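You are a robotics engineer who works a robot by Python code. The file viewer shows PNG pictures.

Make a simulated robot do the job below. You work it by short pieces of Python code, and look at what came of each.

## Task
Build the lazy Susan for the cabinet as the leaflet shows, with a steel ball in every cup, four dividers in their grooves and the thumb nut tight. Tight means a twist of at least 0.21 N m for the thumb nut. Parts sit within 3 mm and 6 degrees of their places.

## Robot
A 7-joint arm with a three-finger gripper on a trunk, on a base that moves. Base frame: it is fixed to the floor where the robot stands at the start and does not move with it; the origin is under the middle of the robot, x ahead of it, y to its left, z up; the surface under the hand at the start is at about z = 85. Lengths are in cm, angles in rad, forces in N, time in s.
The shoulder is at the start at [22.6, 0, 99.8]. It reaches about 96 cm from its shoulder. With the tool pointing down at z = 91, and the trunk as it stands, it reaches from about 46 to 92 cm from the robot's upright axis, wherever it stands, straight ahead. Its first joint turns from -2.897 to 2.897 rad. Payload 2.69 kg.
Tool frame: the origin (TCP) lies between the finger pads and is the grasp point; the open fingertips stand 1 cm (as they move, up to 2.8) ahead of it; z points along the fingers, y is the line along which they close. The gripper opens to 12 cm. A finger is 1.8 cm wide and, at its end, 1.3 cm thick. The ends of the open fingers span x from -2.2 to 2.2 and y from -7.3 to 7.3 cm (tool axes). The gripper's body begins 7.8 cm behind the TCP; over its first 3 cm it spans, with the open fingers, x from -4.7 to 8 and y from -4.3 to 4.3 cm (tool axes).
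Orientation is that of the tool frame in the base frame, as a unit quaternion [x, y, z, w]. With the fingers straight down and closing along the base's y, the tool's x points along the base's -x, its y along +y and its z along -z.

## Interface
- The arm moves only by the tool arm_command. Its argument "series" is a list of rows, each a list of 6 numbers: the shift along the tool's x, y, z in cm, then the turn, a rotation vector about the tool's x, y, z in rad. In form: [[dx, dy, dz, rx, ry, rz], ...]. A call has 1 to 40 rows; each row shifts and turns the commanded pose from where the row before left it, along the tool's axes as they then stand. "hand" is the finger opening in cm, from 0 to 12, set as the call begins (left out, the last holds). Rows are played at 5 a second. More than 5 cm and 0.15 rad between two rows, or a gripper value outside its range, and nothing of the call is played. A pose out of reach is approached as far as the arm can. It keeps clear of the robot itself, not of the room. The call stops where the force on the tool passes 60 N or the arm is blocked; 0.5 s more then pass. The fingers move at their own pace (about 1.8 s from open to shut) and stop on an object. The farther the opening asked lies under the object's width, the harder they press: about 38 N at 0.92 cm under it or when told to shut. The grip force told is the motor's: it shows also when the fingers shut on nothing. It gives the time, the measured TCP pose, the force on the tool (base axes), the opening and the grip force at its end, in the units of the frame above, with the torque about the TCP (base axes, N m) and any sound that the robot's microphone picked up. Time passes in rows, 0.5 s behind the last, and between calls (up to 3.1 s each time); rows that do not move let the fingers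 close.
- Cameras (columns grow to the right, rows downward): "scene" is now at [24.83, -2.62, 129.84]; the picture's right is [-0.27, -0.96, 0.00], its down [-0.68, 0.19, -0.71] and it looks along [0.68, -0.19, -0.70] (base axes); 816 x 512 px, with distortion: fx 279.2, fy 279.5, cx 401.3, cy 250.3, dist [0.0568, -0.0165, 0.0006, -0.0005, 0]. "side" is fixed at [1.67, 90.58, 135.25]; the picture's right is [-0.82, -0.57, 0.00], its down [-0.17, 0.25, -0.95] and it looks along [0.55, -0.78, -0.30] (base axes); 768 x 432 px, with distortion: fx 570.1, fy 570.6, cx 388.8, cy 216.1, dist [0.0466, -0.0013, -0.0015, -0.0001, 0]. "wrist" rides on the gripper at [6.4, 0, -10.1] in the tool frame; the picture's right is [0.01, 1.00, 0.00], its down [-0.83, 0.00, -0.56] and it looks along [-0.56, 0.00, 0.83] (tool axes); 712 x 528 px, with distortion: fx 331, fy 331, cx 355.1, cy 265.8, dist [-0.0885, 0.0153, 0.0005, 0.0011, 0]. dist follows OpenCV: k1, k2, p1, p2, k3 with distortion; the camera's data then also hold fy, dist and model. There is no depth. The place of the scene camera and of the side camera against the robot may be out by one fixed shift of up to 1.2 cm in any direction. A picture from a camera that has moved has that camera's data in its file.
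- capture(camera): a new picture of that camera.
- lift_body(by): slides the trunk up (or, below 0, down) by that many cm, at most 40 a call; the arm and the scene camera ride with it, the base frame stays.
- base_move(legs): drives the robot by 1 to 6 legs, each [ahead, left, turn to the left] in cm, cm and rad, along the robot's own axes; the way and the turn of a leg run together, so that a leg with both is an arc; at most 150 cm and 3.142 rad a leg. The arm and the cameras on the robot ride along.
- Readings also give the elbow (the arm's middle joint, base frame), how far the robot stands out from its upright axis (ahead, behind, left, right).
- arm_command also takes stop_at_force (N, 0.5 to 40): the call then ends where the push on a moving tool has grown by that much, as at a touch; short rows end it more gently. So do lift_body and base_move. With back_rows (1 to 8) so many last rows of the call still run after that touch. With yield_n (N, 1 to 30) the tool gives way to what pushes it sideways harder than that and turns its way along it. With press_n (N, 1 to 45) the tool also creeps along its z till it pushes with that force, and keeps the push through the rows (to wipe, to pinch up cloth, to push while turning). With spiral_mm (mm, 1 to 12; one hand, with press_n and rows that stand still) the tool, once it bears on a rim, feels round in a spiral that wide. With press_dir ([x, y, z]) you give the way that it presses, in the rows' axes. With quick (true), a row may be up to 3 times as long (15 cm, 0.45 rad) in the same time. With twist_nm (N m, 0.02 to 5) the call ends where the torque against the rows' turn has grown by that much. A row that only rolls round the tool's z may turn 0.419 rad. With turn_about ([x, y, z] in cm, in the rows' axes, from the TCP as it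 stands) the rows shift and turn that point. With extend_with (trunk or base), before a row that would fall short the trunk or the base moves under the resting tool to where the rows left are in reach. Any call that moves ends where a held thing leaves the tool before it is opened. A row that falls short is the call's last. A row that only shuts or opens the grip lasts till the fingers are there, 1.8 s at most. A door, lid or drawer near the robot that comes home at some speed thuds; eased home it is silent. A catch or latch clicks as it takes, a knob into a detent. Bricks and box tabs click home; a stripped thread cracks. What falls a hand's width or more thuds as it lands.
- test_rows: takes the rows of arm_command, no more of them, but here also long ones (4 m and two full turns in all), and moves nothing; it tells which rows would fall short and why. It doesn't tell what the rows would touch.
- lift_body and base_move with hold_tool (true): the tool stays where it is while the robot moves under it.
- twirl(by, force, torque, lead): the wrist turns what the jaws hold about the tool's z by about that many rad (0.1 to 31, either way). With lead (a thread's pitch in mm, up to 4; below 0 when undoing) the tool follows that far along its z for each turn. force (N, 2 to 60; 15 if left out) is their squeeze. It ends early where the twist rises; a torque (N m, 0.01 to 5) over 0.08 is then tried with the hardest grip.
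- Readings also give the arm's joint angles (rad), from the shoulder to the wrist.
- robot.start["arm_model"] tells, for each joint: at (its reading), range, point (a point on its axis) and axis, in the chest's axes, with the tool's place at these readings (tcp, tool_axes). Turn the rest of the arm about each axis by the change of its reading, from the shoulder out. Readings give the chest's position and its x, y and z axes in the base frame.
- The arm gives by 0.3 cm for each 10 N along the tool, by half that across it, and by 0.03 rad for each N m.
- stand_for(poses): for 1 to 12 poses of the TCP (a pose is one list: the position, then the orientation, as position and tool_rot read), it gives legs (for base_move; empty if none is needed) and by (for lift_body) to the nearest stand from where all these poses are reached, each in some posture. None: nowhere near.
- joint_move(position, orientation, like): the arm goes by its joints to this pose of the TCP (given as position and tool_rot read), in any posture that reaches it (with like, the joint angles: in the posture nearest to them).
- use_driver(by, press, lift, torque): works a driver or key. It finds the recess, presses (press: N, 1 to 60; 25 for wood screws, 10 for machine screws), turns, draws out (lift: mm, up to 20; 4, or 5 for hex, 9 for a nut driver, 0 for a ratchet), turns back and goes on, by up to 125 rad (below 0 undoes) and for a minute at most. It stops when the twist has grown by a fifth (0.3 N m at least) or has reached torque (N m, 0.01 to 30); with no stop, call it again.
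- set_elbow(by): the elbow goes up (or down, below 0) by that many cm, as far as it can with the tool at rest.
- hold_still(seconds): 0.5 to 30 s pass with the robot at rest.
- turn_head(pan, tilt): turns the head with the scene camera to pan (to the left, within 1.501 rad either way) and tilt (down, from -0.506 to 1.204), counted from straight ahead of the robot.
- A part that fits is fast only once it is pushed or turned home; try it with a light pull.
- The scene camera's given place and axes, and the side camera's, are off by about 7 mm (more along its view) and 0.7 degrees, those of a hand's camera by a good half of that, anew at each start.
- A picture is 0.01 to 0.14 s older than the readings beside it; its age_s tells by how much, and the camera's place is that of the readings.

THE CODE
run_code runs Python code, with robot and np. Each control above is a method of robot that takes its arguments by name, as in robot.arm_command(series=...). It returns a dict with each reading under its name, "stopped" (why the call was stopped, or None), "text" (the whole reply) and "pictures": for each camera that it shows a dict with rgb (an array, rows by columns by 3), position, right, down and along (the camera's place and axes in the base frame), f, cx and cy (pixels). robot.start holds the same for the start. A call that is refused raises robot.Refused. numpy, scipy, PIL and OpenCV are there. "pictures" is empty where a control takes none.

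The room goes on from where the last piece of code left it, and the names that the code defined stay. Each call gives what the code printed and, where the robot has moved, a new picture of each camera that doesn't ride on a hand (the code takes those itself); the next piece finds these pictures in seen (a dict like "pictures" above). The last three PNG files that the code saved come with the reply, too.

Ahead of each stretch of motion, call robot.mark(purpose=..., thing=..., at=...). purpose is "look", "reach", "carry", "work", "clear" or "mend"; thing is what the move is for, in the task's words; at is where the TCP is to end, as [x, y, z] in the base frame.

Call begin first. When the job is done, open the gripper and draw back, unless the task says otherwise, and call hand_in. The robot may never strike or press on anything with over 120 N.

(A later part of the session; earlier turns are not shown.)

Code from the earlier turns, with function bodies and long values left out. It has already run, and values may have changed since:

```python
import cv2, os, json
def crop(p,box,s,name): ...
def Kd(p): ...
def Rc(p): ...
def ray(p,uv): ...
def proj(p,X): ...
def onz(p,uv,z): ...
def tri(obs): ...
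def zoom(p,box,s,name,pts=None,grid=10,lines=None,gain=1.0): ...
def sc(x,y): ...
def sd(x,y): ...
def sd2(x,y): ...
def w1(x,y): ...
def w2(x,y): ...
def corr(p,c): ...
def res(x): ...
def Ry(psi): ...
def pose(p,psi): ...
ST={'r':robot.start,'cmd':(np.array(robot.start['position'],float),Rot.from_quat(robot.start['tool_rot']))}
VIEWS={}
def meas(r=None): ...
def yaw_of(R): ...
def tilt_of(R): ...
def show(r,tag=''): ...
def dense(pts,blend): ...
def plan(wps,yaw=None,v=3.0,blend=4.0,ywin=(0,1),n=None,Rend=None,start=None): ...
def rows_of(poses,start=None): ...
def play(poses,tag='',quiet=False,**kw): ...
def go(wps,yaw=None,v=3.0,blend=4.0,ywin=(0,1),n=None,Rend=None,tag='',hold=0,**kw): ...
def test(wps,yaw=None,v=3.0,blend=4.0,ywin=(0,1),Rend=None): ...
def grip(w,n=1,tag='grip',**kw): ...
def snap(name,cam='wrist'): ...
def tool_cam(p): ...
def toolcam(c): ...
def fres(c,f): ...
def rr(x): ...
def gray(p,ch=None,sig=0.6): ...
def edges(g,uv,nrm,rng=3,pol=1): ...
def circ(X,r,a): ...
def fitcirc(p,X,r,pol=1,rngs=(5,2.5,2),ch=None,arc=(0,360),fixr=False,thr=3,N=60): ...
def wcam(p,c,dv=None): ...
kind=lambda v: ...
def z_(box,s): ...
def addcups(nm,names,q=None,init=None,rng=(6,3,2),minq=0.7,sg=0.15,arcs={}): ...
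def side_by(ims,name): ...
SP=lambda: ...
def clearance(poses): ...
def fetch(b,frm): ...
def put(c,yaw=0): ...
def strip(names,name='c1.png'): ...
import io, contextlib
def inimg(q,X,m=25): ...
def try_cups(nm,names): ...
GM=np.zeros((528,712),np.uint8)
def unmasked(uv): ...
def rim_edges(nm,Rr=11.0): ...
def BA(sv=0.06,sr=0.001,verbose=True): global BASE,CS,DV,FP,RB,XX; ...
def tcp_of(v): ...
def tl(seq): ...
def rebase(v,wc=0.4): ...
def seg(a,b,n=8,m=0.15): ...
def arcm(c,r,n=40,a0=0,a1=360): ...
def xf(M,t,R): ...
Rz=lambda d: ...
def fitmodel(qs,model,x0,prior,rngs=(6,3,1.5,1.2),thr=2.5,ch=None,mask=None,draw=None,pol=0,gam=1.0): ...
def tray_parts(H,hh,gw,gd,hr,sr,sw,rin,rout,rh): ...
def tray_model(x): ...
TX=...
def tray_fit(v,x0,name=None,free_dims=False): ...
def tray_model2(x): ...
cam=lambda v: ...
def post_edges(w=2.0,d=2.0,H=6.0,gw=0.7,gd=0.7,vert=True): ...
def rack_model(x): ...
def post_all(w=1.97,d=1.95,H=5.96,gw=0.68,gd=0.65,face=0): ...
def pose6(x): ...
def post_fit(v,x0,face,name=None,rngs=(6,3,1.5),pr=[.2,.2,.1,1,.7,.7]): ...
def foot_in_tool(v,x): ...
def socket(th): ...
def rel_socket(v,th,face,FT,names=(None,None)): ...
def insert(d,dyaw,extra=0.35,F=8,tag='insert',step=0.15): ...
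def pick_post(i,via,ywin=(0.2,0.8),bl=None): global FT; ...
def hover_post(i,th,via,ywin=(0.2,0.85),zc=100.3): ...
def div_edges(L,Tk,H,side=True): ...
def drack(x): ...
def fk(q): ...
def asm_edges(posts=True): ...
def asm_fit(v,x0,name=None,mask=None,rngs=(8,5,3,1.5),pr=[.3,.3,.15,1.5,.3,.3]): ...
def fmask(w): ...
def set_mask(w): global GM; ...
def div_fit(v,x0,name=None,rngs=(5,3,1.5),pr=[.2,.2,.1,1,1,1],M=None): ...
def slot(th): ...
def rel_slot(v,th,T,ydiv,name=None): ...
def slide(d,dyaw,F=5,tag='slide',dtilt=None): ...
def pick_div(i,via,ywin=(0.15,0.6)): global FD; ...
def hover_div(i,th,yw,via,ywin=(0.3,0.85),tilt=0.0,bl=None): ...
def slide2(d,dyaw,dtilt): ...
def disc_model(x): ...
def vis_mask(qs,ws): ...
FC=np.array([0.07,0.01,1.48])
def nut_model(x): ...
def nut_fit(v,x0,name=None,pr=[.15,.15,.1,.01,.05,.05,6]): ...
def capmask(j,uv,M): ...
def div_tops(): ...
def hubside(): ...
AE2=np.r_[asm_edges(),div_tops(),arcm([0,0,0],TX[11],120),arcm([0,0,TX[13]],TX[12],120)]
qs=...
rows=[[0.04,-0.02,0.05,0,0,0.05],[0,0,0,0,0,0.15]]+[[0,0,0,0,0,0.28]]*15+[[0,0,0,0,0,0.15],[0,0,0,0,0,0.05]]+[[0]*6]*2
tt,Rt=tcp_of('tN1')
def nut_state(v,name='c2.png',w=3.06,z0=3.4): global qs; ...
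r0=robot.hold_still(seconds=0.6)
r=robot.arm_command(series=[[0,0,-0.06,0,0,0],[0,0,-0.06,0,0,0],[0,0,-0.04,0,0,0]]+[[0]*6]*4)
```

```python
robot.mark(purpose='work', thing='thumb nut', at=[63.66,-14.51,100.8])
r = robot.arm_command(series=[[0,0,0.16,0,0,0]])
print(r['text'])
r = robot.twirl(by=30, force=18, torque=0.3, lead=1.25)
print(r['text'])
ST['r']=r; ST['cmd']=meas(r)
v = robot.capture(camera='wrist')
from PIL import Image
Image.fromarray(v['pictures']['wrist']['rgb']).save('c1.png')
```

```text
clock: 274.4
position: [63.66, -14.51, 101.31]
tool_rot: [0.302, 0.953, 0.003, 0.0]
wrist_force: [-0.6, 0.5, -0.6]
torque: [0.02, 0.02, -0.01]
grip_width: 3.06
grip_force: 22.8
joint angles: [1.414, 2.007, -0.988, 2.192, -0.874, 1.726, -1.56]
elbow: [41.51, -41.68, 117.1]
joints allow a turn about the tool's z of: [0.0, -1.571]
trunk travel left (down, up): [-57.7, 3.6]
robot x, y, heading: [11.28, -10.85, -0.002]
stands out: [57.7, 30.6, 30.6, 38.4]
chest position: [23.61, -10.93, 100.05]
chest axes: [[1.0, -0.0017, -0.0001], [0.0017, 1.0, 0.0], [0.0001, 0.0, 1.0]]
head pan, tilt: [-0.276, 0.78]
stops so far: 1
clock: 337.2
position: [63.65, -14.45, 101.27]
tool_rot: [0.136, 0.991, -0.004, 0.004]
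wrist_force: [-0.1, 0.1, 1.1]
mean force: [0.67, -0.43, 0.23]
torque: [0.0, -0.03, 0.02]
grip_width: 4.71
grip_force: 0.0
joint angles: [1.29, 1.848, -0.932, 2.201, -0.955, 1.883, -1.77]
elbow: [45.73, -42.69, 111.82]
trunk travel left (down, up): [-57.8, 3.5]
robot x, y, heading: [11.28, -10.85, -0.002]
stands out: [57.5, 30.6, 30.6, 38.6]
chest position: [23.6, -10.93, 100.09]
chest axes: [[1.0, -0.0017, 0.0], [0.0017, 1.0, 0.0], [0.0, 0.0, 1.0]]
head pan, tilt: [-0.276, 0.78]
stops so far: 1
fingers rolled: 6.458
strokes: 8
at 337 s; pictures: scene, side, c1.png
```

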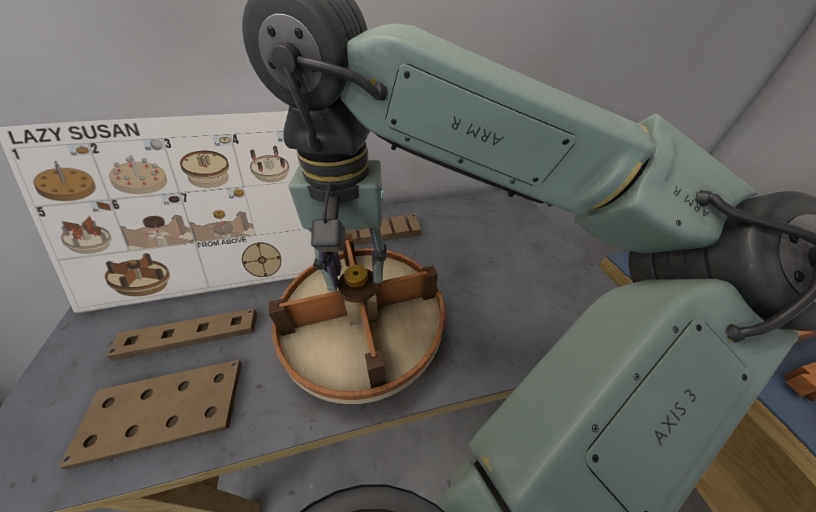

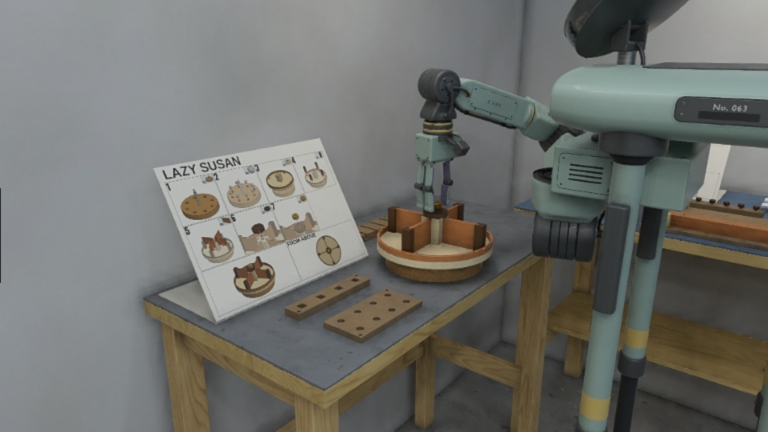

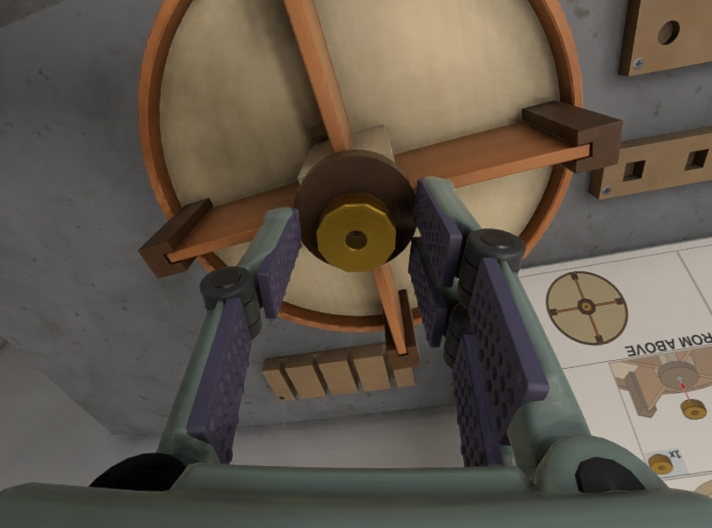

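```python
for j in robot.start['arm_model']['joints'] if 'joints' in robot.start['arm_model'] else []:
    print(j)
print(robot.start['arm_model'].keys())
for a in (0.4,-0.4):
    for n in (1,2,3,4,5,6,8):
        t = robot.test_rows(series=[[0,0,0,0,0,a]]*n)
        print(a*n, t['text'][:300].replace('\n',' | '))
```

```text
dict_keys(['at', 'range', 'point', 'axis', 'slides', 'tcp', 'tool_axes'])
0.4 every row is in reach
0.8 every row is in reach
1.2000000000000002 every row is in reach
1.6 every row is in reach
2.0 every row is in reach
2.4000000000000004 every row is in reach
3.2 every row is in reach
-0.4 every row is in reach
-0.8 every row is in reach
-1.2000000000000002 every row is in reach
-1.6 would fall short: row 4 (row 4: joint 6, 7 at its end (1 is at the shoulder); short by 0.1 cm and 0.279 rad; another posture of the arm reaches the last pose; with extend_with the robot looks for a place from which the rows are in reach)
-2.0 would fall short: row 4, 5 (row 4: joint 6, 7 at its end (1 is at the shoulder); short by 0.1 cm and 0.279 rad; another posture of the arm reaches the last pose; with extend_with the robot looks for a place from which the rows are in reach)
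-2.4000000000000004 would fall short: row 4, 5, 6 (row 4: joint 6, 7 at its end (1 is at the shoulder); short by 0.1 cm and 0.279 rad; another posture of the arm reaches the last pose; with extend_with the robot looks for a place from which the rows are in reach)
-3.2 would fall short: row 4, 5, 6, 7, 8 (row 4: joint 6, 7 at its end (1 is at the shoulder); short by 0.1 cm and 0.279 rad; another posture of the arm reaches the last pose; with extend_with the robot looks for a place from which the rows are in reach)
at 337 s; pictures: scene, side
```

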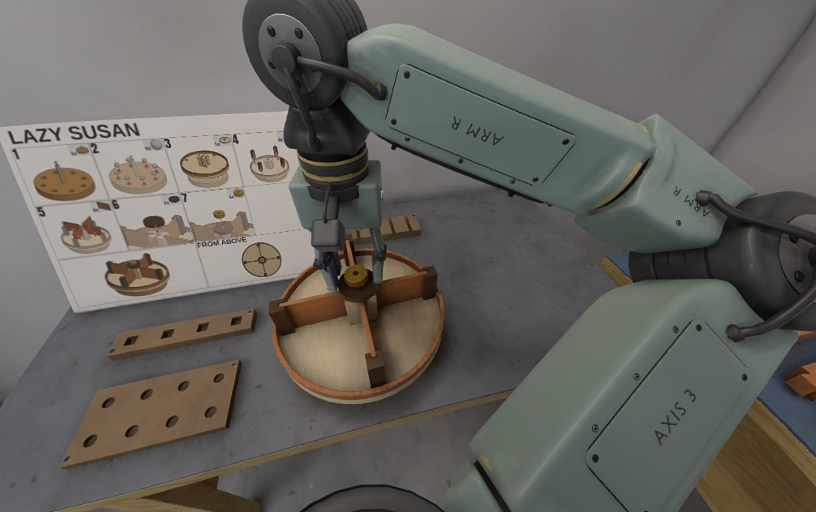

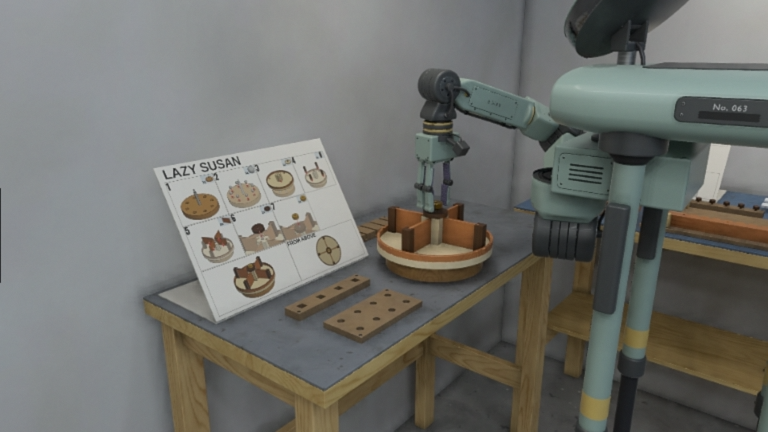

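```python
am=robot.start['arm_model']
for k in am: print(k, am[k])
snap('tw1')
nut_state('tw1')
```

```text
at [0.75014, 2.09981, -0.97477, 1.82561, -0.86411, 1.91881, -1.77081]
range [[-2.86234, 2.86234], [-1.15192, 2.16421], [-2.56563, 2.56563], [0.03491, 2.56563], [-2.86234, 2.86234], [-2.00713, 2.00713], [-3.00197, 3.00197]]
point [[10.0, 0.0, 10.0], [10.0, 0.0, 0.0], [16.82, -6.36, 5.45], [33.99, -18.37, 19.88], [38.61, -9.06, 25.97], [43.17, 13.49, 34.34], [43.18, 13.5, 27.34]]
axis [[0.0, 0.0, -1.0], [-0.6818, -0.7316, 0.0], [0.6315, -0.5886, 0.5047], [-0.6883, -0.1259, 0.7144], [0.1862, 0.9212, 0.3418], [-0.9801, 0.1983, -0.0005], [0.0006, 0.0006, -1.0]]
slides [False, False, False, False, False, False, False]
tcp [43.19, 13.51, 10.8]
tool_axes [[-1.0, -0.0005, -0.0006], [-0.0005, 1.0, 0.0006], [0.0006, 0.0006, -1.0]]
fit [ 63.566 -14.398  98.04    2.8     0.42    1.017] sd [0.009 0.005 0.024 0.003 0.003 0.011] inl 53 / 57
fit [ 63.62  -14.326  90.826   0.481   0.018   0.092] sd [0.004 0.003 0.005 0.021 0.024 0.028] inl 228 / 293
cap top in tool [-0.006 -0.027  3.282] hub top in tool [-0.036  0.067  4.535]
at 337 s; pictures: c2.png
```

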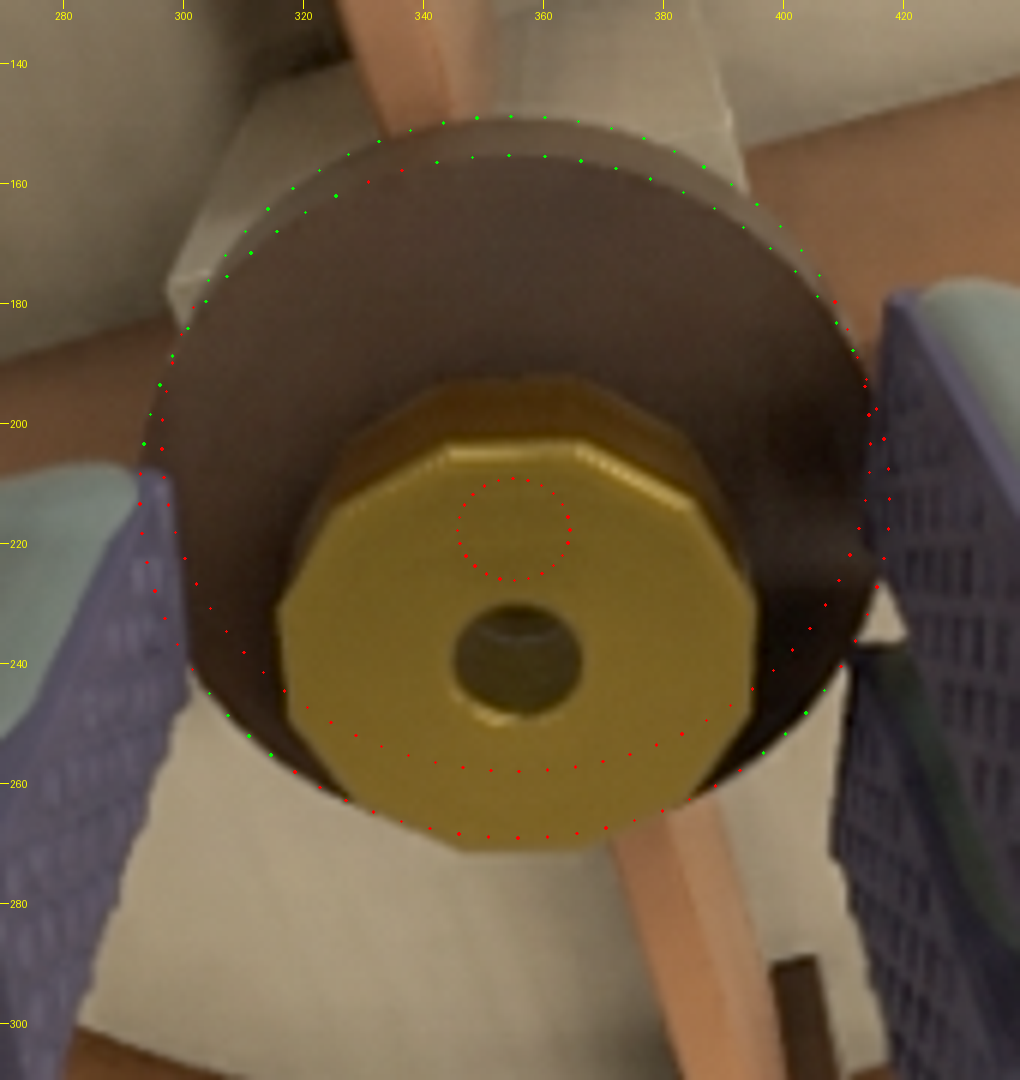

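```python
from scipy.spatial.transform import Rotation as Rot
tt,Rt=tcp_of('tw1')
for yw in (0,15):
    try:
        x=nut_fit('tw1',np.r_[tt+Rt.apply([0,0,1.4]),1.53,1.5,0.4,-15.6+yw],name='c2.png')
    except Exception as e:
        print('err',e)
AT=np.array(am['at']);PT=np.array(am['point']);AX=np.array(am['axis']);RG=np.array(am['range'])
def fkq(q):
    R=np.eye(3);t=np.zeros(3);P=[];A=[]
    for i in range(7):
        p=R@PT[i]+t;a=R@AX[i];P.append(p);A.append(a)
        Ri=Rot.from_rotvec(a/np.linalg.norm(a)*(q[i]-AT[i])).as_matrix()
        R=Ri@R;t=Ri@(t-p)+p
    tcp=R@np.array(am['tcp'])+t
    J=np.array([np.r_[np.cross(A[i],tcp-P[i])/100,A[i]] for i in range(7)]).T
    return tcp,R@np.array(am['tool_axes']).T,J,P[3]
def stepq(q,dp,dr,n=40):
    q=q.copy()
    for k in range(n):
        J=fkq(q)[2]; d=np.linalg.pinv(J)@np.r_[np.array(dp)/100,dr]/n
        bad=[i for i in range(7) if not RG[i,0]<=q[i]+d[i]<=RG[i,1]]
        if bad:
            J[:,bad]=0; d=np.linalg.pinv(J)@np.r_[np.array(dp)/100,dr]/n
        q+=d
    return q
q0=np.array(ST['r']['joint angles'] if 'joint angles' in ST['r'] else ST['r']['joint_angles'])
np.set_printoptions(precision=3,suppress=True,linewidth=160)
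print(stepq(q0,[0,0,0],[0,0,-0.34]))
for back in (0,10,16,22):
  for left in (0,10):
    q=stepq(q0,[back,left,0],[0,0,0]); print('back',back,'right',left,q,fkq(q)[3])
    for a in (-1,1,2):
        qq=stepq(q,[0,0,0],[0,0,-a]); print('    roll',a,qq,fkq(qq)[3])
```

```text
fit [ 63.603 -14.35   99.963   1.642   1.577  -0.013 -24.13 ] sd [0.065 0.02  0.119 0.018 0.018 0.019 1.17 ] inl 73 / 112
nut top in tool [-0.047  0.016  1.358]
fit [ 63.258 -14.248 100.612   1.533   1.486  -0.006   0.929] sd [0.045 0.014 0.083 0.011 0.013 0.014 0.676] inl 103 / 122
nut top in tool [0.306 0.016 0.706]
[ 1.344  1.924 -0.963  2.199 -0.922  1.811 -1.486]
back 0 right 0 [ 1.29   1.848 -0.932  2.201 -0.955  1.883 -1.77 ] [ 22.152 -31.929  11.878]
    roll -1 [ 1.197  1.721 -0.87   2.203 -1.     2.005 -2.68 ] [ 25.366 -31.836   7.652]
    roll 1 [ 1.452  2.079 -1.016  2.194 -0.845  1.672 -0.945] [ 16.593 -29.98   19.13 ]
    roll 2 [ 1.513  2.164 -1.041  2.189 -0.79   1.598 -0.02 ] [ 14.692 -28.625  21.606]
back 0 right 10 [ 1.059  1.997 -0.998  2.186 -0.898  1.743 -1.558] [ 28.261 -26.435  16.61 ]
    roll -1 [ 0.903  1.775 -0.906  2.191 -0.994  1.952 -2.398] [ 33.725 -25.62    9.43 ]
    roll 1 [ 1.167  2.16  -1.049  2.18  -0.806  1.605 -0.686] [ 24.192 -25.421  21.46 ]
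    roll 2 [ 1.166  2.153 -1.051  2.176 -0.801  1.606  0.311] [ 24.263 -25.543  21.268]
back 10 right 0 [ 1.11   1.872 -1.099  1.922 -1.117  1.886 -1.915] [ 27.88  -28.976  12.201]
    roll -1 [ 1.045  1.745 -1.014  1.926 -1.193  2.006 -2.855] [ 30.213 -28.887   8.071]
    roll 1 [ 1.186  2.044 -1.205  1.913 -1.002  1.73  -1.01 ] [ 24.849 -27.935  17.531]
    roll 2 [ 1.234  2.161 -1.274  1.907 -0.912  1.627 -0.088] [ 22.876 -26.568  20.893]
back 10 right 10 [ 0.902  1.971 -1.166  1.909 -1.06   1.792 -1.724] [ 32.767 -23.566  15.313]
    roll -1 [ 0.828  1.81  -1.063  1.914 -1.16   1.939 -2.644] [ 35.643 -23.374  10.213]
    roll 1 [ 0.973  2.16  -1.278  1.899 -0.924  1.631 -0.838] [ 29.3   -22.372  20.861]
    roll 2 [ 0.975  2.16  -1.282  1.894 -0.914  1.629  0.155] [ 29.271 -22.417  20.84 ]
back 16 right 0 [ 0.992  1.882 -1.183  1.726 -1.198  1.888 -2.016] [ 31.248 -26.557  12.305]
    roll -1 [ 0.95   1.775 -1.094  1.731 -1.28   1.986 -2.977] [ 32.861 -26.579   8.896]
    roll 1 [ 1.034  2.011 -1.288  1.715 -1.089  1.774 -1.077] [ 29.355 -25.876  16.248]
    roll 2 [ 1.073  2.156 -1.402  1.708 -0.959  1.645 -0.161] [ 27.232 -24.405  20.388]
back 16 right 10 [ 0.796  1.958 -1.247  1.713 -1.143  1.818 -1.837] [ 35.415 -21.179  14.62 ]
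    roll -1 [ 0.756  1.837 -1.148  1.719 -1.237  1.923 -2.789] [ 37.197 -21.221  10.871]
    roll 1 [ 0.832  2.101 -1.362  1.701 -1.018  1.696 -0.912] [ 33.21  -20.377  18.822]
    roll 2 [ 0.848  2.164 -1.416  1.695 -0.953  1.64   0.045] [ 32.158 -19.846  20.576]
back 22 right 0 [ 0.861  1.891 -1.26   1.501 -1.272  1.892 -2.132] [ 34.58  -23.48   12.358]
    roll -1 [ 0.819  1.714 -1.079  1.608 -1.404  2.04  -2.988] [ 36.438 -23.735   6.772]
    roll 1 [ 0.878  1.977 -1.351  1.487 -1.178  1.82  -1.168] [ 33.573 -23.017  14.924]
    roll 2 [ 0.898  2.079 -1.46   1.478 -1.061  1.725 -0.22 ] [ 32.23  -22.256  17.852]
back 22 right 10 [ 0.677  1.945 -1.319  1.488 -1.221  1.841 -1.965] [ 38.001 -18.118  13.995]
    roll -1 [ 0.661  1.863 -1.232  1.497 -1.3    1.907 -2.937] [ 38.976 -18.335  11.509]
    roll 1 [ 0.69   2.042 -1.423  1.472 -1.114  1.762 -1.01 ] [ 36.785 -17.574  16.79 ]
    roll 2 [ 0.702  2.154 -1.546  1.464 -0.982  1.663 -0.074] [ 35.185 -16.691  19.884]
at 337 s; pictures: c2.png
```

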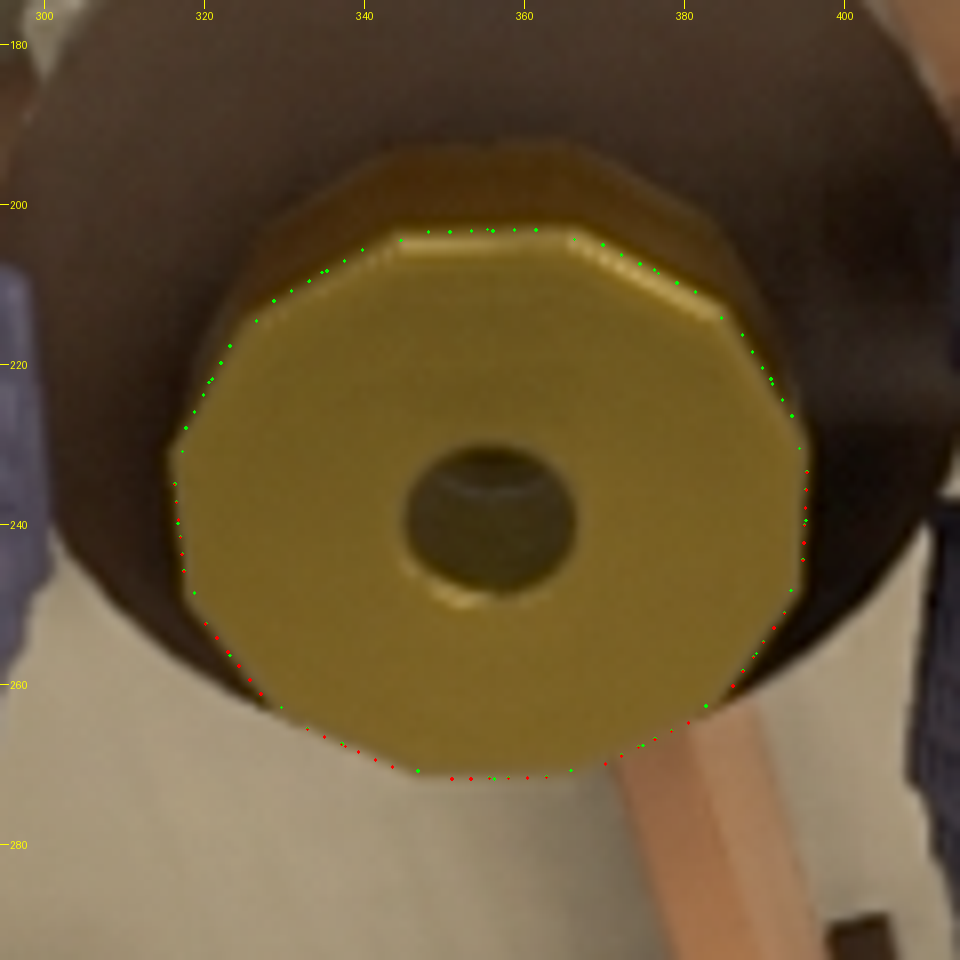

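```python
robot.mark(purpose='work', thing='thumb nut', at=[63.65,-14.45,101.27])
r = robot.base_move(legs=[[-18,-3,0]], hold_tool=True)
print(r['text'])
ST['r']=r; ST['cmd']=meas(r)
snap('tw2')
nut_state('tw2')
Image.fromarray(robot.capture(camera='wrist')['pictures']['wrist']['rgb']).save('c1.png')
```

```text
clock: 341.8
position: [63.62, -14.48, 101.28]
tool_rot: [0.136, 0.991, -0.004, 0.005]
wrist_force: [0.6, 0.8, -0.7]
torque: [-0.02, -0.01, 0.02]
grip_width: 4.71
grip_force: 0.1
joint angles: [0.895, 1.899, -1.22, 1.656, -1.208, 1.874, -1.997]
elbow: [39.32, -38.32, 112.99]
trunk travel left (down, up): [-57.9, 3.5]
robot x, y, heading: [-6.68, -13.77, 0.001]
stands out: [75.6, 30.6, 30.6, 31.0]
chest position: [5.55, -13.92, 100.15]
chest axes: [[1.0, -0.0018, 0.0001], [0.0018, 1.0, 0.0], [-0.0001, 0.0, 1.0]]
head pan, tilt: [-0.276, 0.78]
stops so far: 1
fit [ 63.571 -14.395  98.033   2.8     0.42    1.017] sd [0.009 0.005 0.024 0.003 0.003 0.01 ] inl 55 / 58
fit [ 63.626 -14.323  90.81    0.484   0.004   0.08 ] sd [0.004 0.003 0.004 0.022 0.024 0.029] inl 224 / 285
cap top in tool [-0.027  0.017  3.291] hub top in tool [-0.057  0.112  4.553]
at 342 s; pictures: scene, side, c2.png, c1.png
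```

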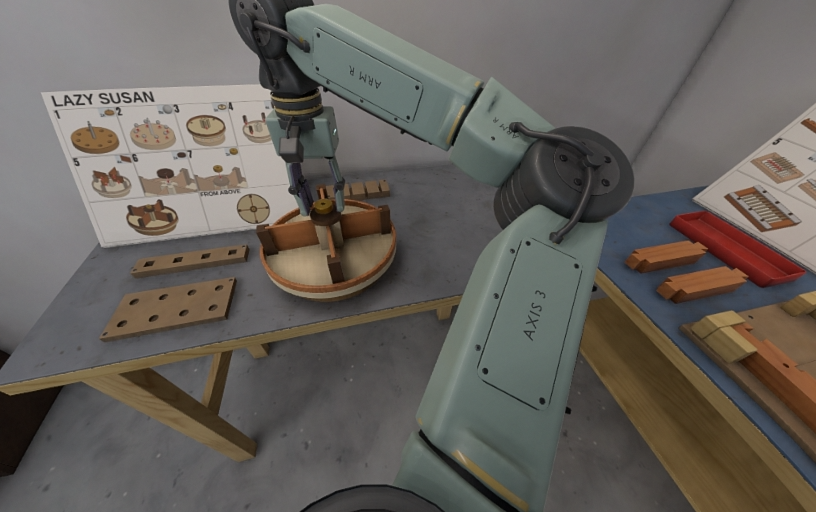

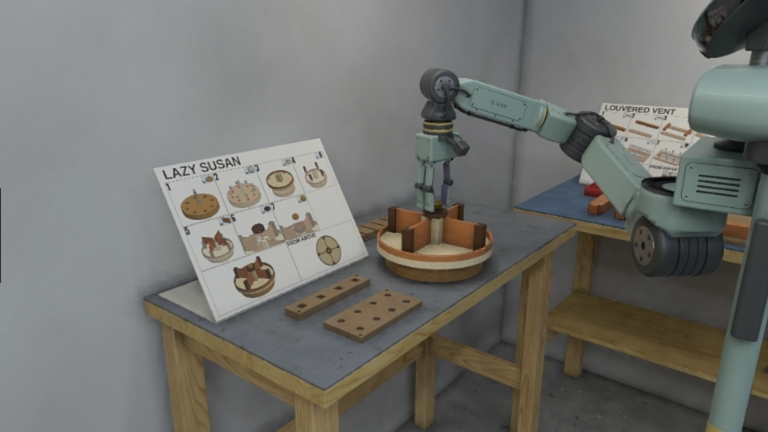

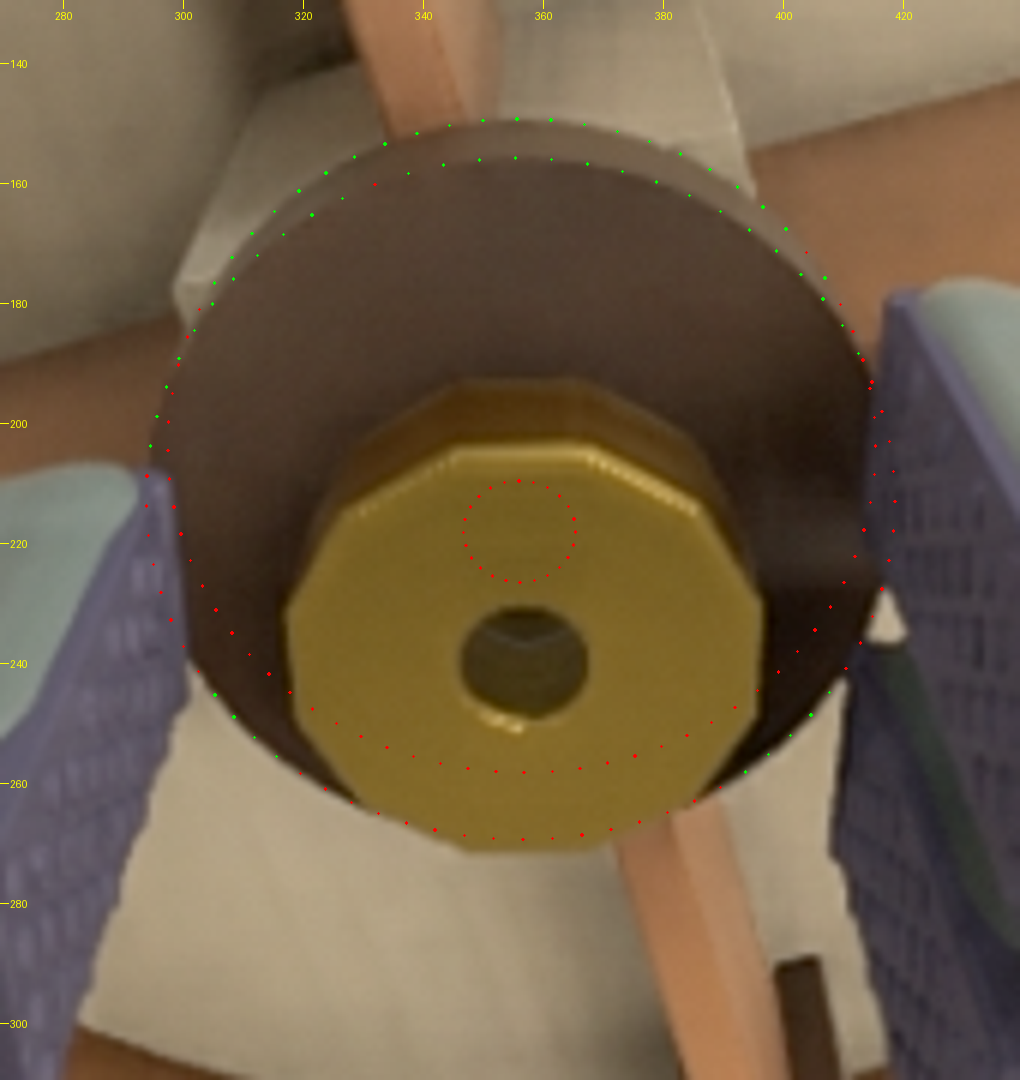

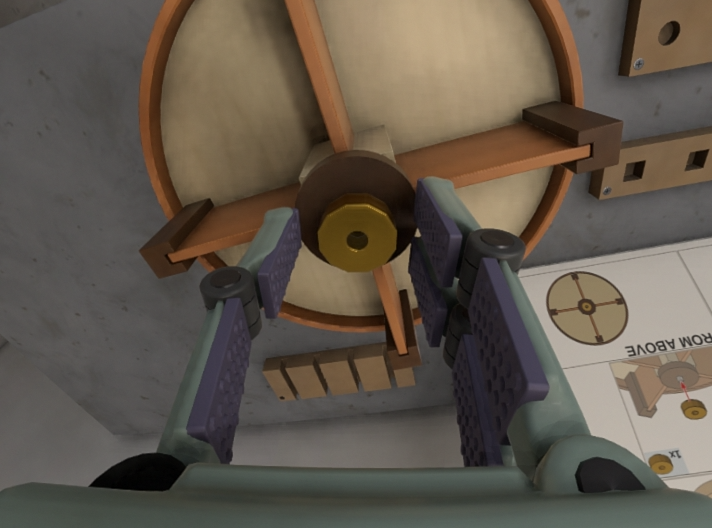

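```python
robot.mark(purpose='work', thing='thumb nut', at=[63.62,-14.48,100.95])
r = robot.twirl(by=25, force=18, torque=0.3, lead=1.25)
print(r['text'])
ST['r']=r; ST['cmd']=meas(r)
snap('tw3')
nut_state('tw3',z0=3.0)
Image.fromarray(robot.capture(camera='wrist')['pictures']['wrist']['rgb']).save('c1.png')
```

```text
clock: 409.8
position: [63.5, -14.39, 100.8]
tool_rot: [0.808, 0.589, 0.003, 0.006]
wrist_force: [0.2, 0.6, 0.8]
mean force: [0.14, 0.13, -0.05]
torque: [-0.03, -0.03, 0.0]
grip_width: 4.66
grip_force: 0.1
joint angles: [0.876, 1.831, -1.168, 1.67, -1.267, 1.927, -0.361]
elbow: [40.08, -38.41, 110.87]
trunk travel left (down, up): [-57.9, 3.5]
robot x, y, heading: [-6.68, -13.77, 0.001]
stands out: [75.5, 30.6, 30.6, 31.3]
chest position: [5.55, -13.92, 100.15]
chest axes: [[1.0, -0.0018, 0.0], [0.0018, 1.0, 0.0], [0.0, 0.0, 1.0]]
head pan, tilt: [-0.276, 0.78]
stops so far: 1
fingers rolled: 18.186
strokes: 8
stopped: the twist at the wrist rose to the torque asked for
fit [ 63.448 -14.391  98.14    2.8     0.42    1.019] sd [0.005 0.009 0.021 0.003 0.003 0.01 ] inl 60 / 60
fit [ 63.447 -14.34   90.896   0.636  -0.038   0.016] sd [0.003 0.004 0.005 0.022 0.029 0.024] inl 223 / 289
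cap top in tool [-0.081  0.05   2.891] hub top in tool [-0.026  0.019  4.175]
at 410 s; pictures: scene, side, c2.png, c1.png
```

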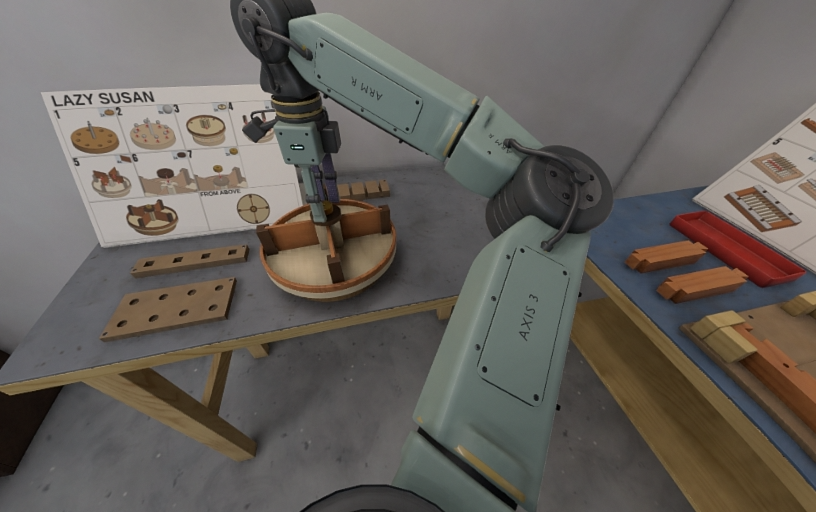

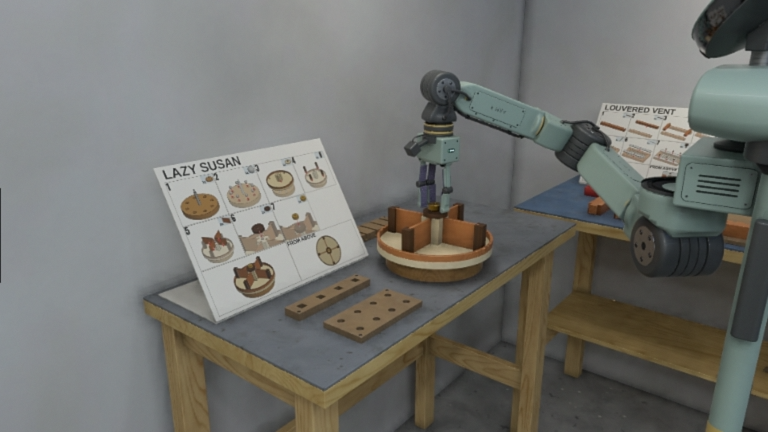

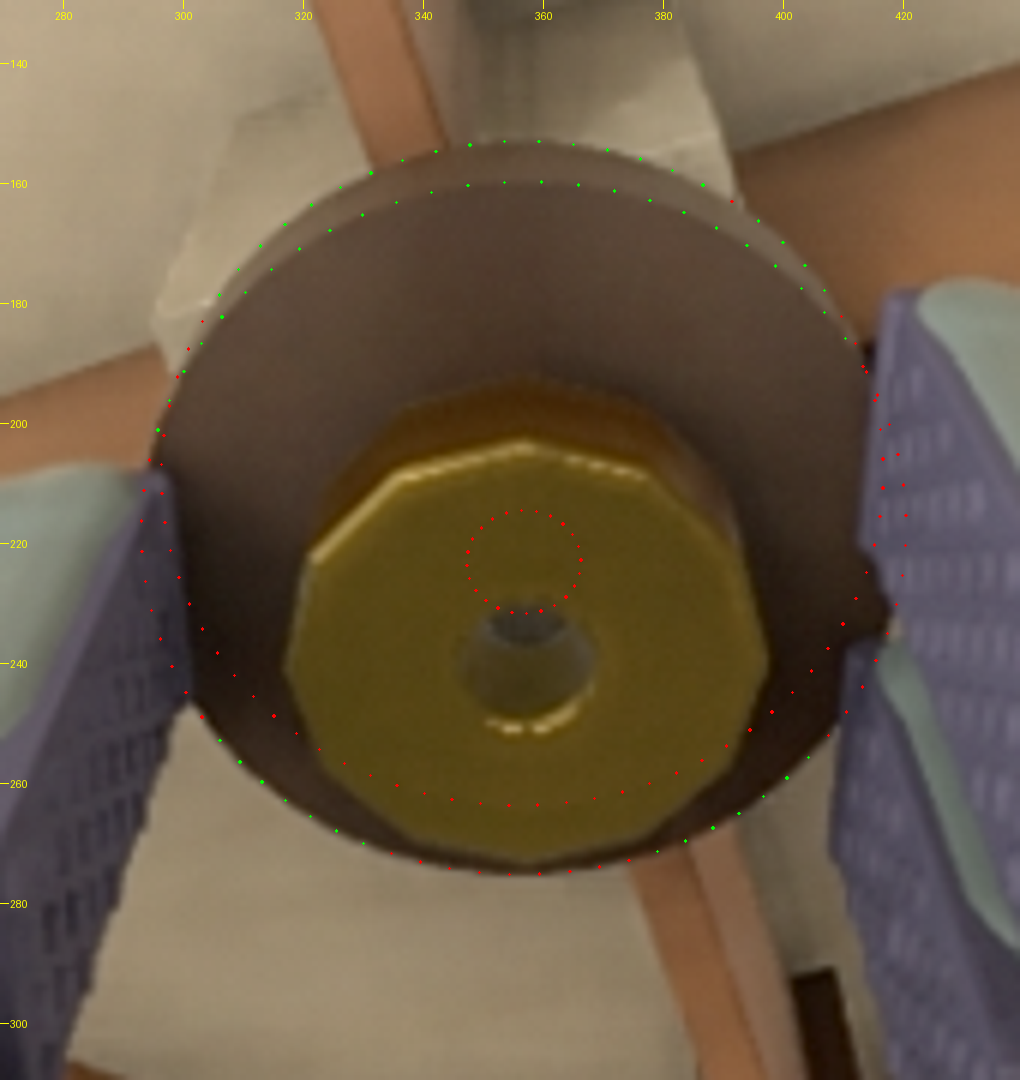

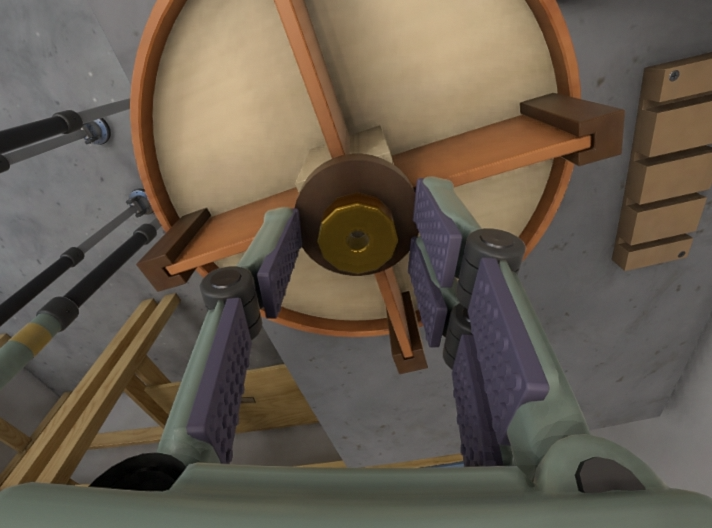

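```python
robot.mark(purpose='work', thing='thumb nut', at=[63.5,-14.39,100.8])
r = robot.arm_command(series=[[0,0,0,0,0,0]]*2, hand=2.2)
print({k:r[k] for k in ('position','tool_rot','wrist_force','torque','grip_width','grip_force','stopped')})
y0=yaw_of(meas(r)[1]); t0=r['torque'][2]
tw=float(np.clip(0.27+t0*-1,0.05,0.35)) if t0>0 else float(min(0.27-t0,0.4))
print('twist asked',tw)
r = robot.arm_command(series=[[0,0,0,0,0,0.004]]*30, twist_nm=tw)
print(r['text'])
print('turned deg',yaw_of(meas(r)[1])-y0)
ST['r']=r; ST['cmd']=meas(r)
snap('tw4')
zoom(robot.capture(camera='wrist')['pictures']['wrist'],(270,130,440,310),6,'c1.png')
```

```text
{'position': [63.5, -14.39, 100.8], 'tool_rot': [0.808, 0.589, 0.003, 0.006], 'wrist_force': [0.3, -1.0, 0.4], 'torque': [0.01, 0.01, 0.01], 'grip_width': 3.07, 'grip_force': 30.8, 'stopped': None}
twist asked 0.26
clock: 412.8
position: [63.51, -14.38, 100.8]
tool_rot: [0.811, 0.585, 0.003, 0.006]
wrist_force: [-0.1, 0.8, 0.7]
torque: [-0.03, -0.01, -0.01]
grip_width: 3.07
grip_force: 30.1
joint angles: [0.895, 1.883, -1.211, 1.669, -1.222, 1.876, -0.368]
elbow: [39.23, -38.05, 112.27]
joints allow a turn about the tool's z of: [3.491, -2.618]
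trunk travel left (down, up): [-57.8, 3.5]
robot x, y, heading: [-6.68, -13.77, 0.001]
stands out: [75.5, 30.6, 30.6, 31.0]
chest position: [5.55, -13.89, 100.08]
chest axes: [[1.0, -0.0018, 0.0], [0.0018, 1.0, 0.0], [0.0, 0.0, 1.0]]
head pan, tilt: [-0.276, 0.78]
stops so far: 1
stopped in row 5: the torque grew by the amount asked; the commanded pose is now the measured one
turned deg -0.5728981030797797
at 413 s; pictures: scene, side, c1.png
```

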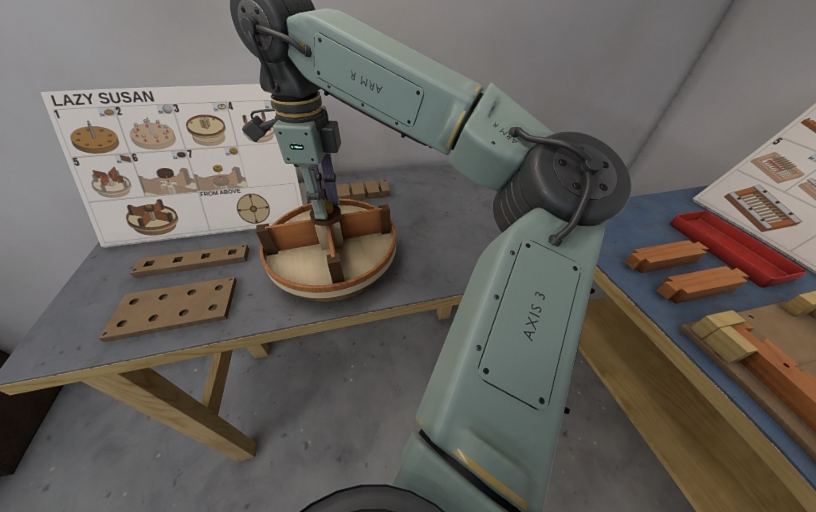

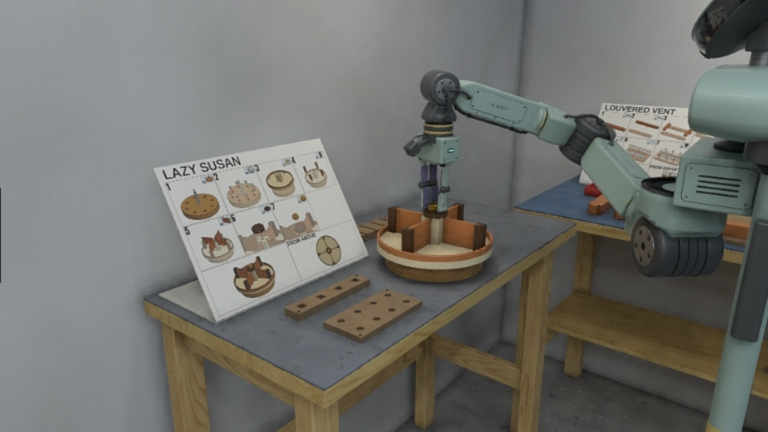

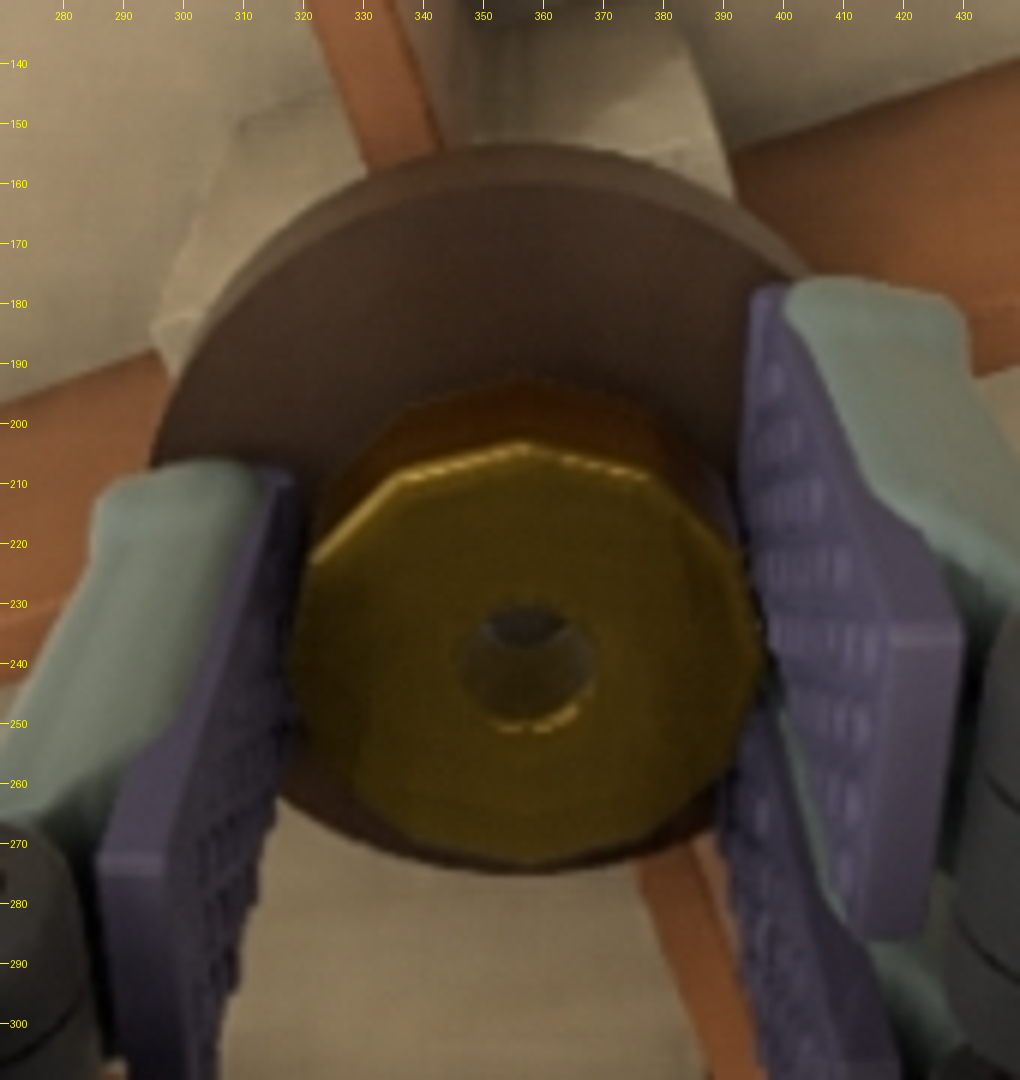

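```python
p0,R0_=ST['cmd']; ST['yaw']=yaw_of(R0_)
end=np.array([52.0,-10.0,114.0])
robot.mark(purpose='clear', thing='thumb nut', at=end.tolist())
poses,y1=plan([p0+[0,0,9],end],v=2.8,blend=4.0)
poses=[ST['cmd']]*3+poses
print(robot.test_rows(series=rows_of(poses))['text'])
r=play(poses,'clear',hand=8.0)
snap('fin')
Image.fromarray(robot.capture(camera='wrist')['pictures']['wrist']['rgb']).save('c1.png')
zoom(robot.capture(camera='side')['pictures']['side'],(365,180,505,295),8,'c2.png')
zoom(robot.capture(camera='scene')['pictures']['scene'],(245,180,410,315),7,'c3.png')
```

```text
every row is in reach
clear t 416.6 pos [ 51.97  -9.87 114.09] yaw -108.39 tilt [ 0.774 -0.289] F [0.6, 0.3, -0.3] T [-0.03, 0.0, -0.01] w 7.97 gf 0.1 q [0.958, 2.108, -0.939, 1.721, -0.89, 2.011, -0.154] stop None
   >> joints allow a turn about the tool's z of: [3.142, -2.793]
   >> stops so far: 1
   cmd [ 52. -10. 114.] err [-0.03  0.13  0.09]
at 417 s; pictures: scene, side, c1.png, c2.png, c3.png
```

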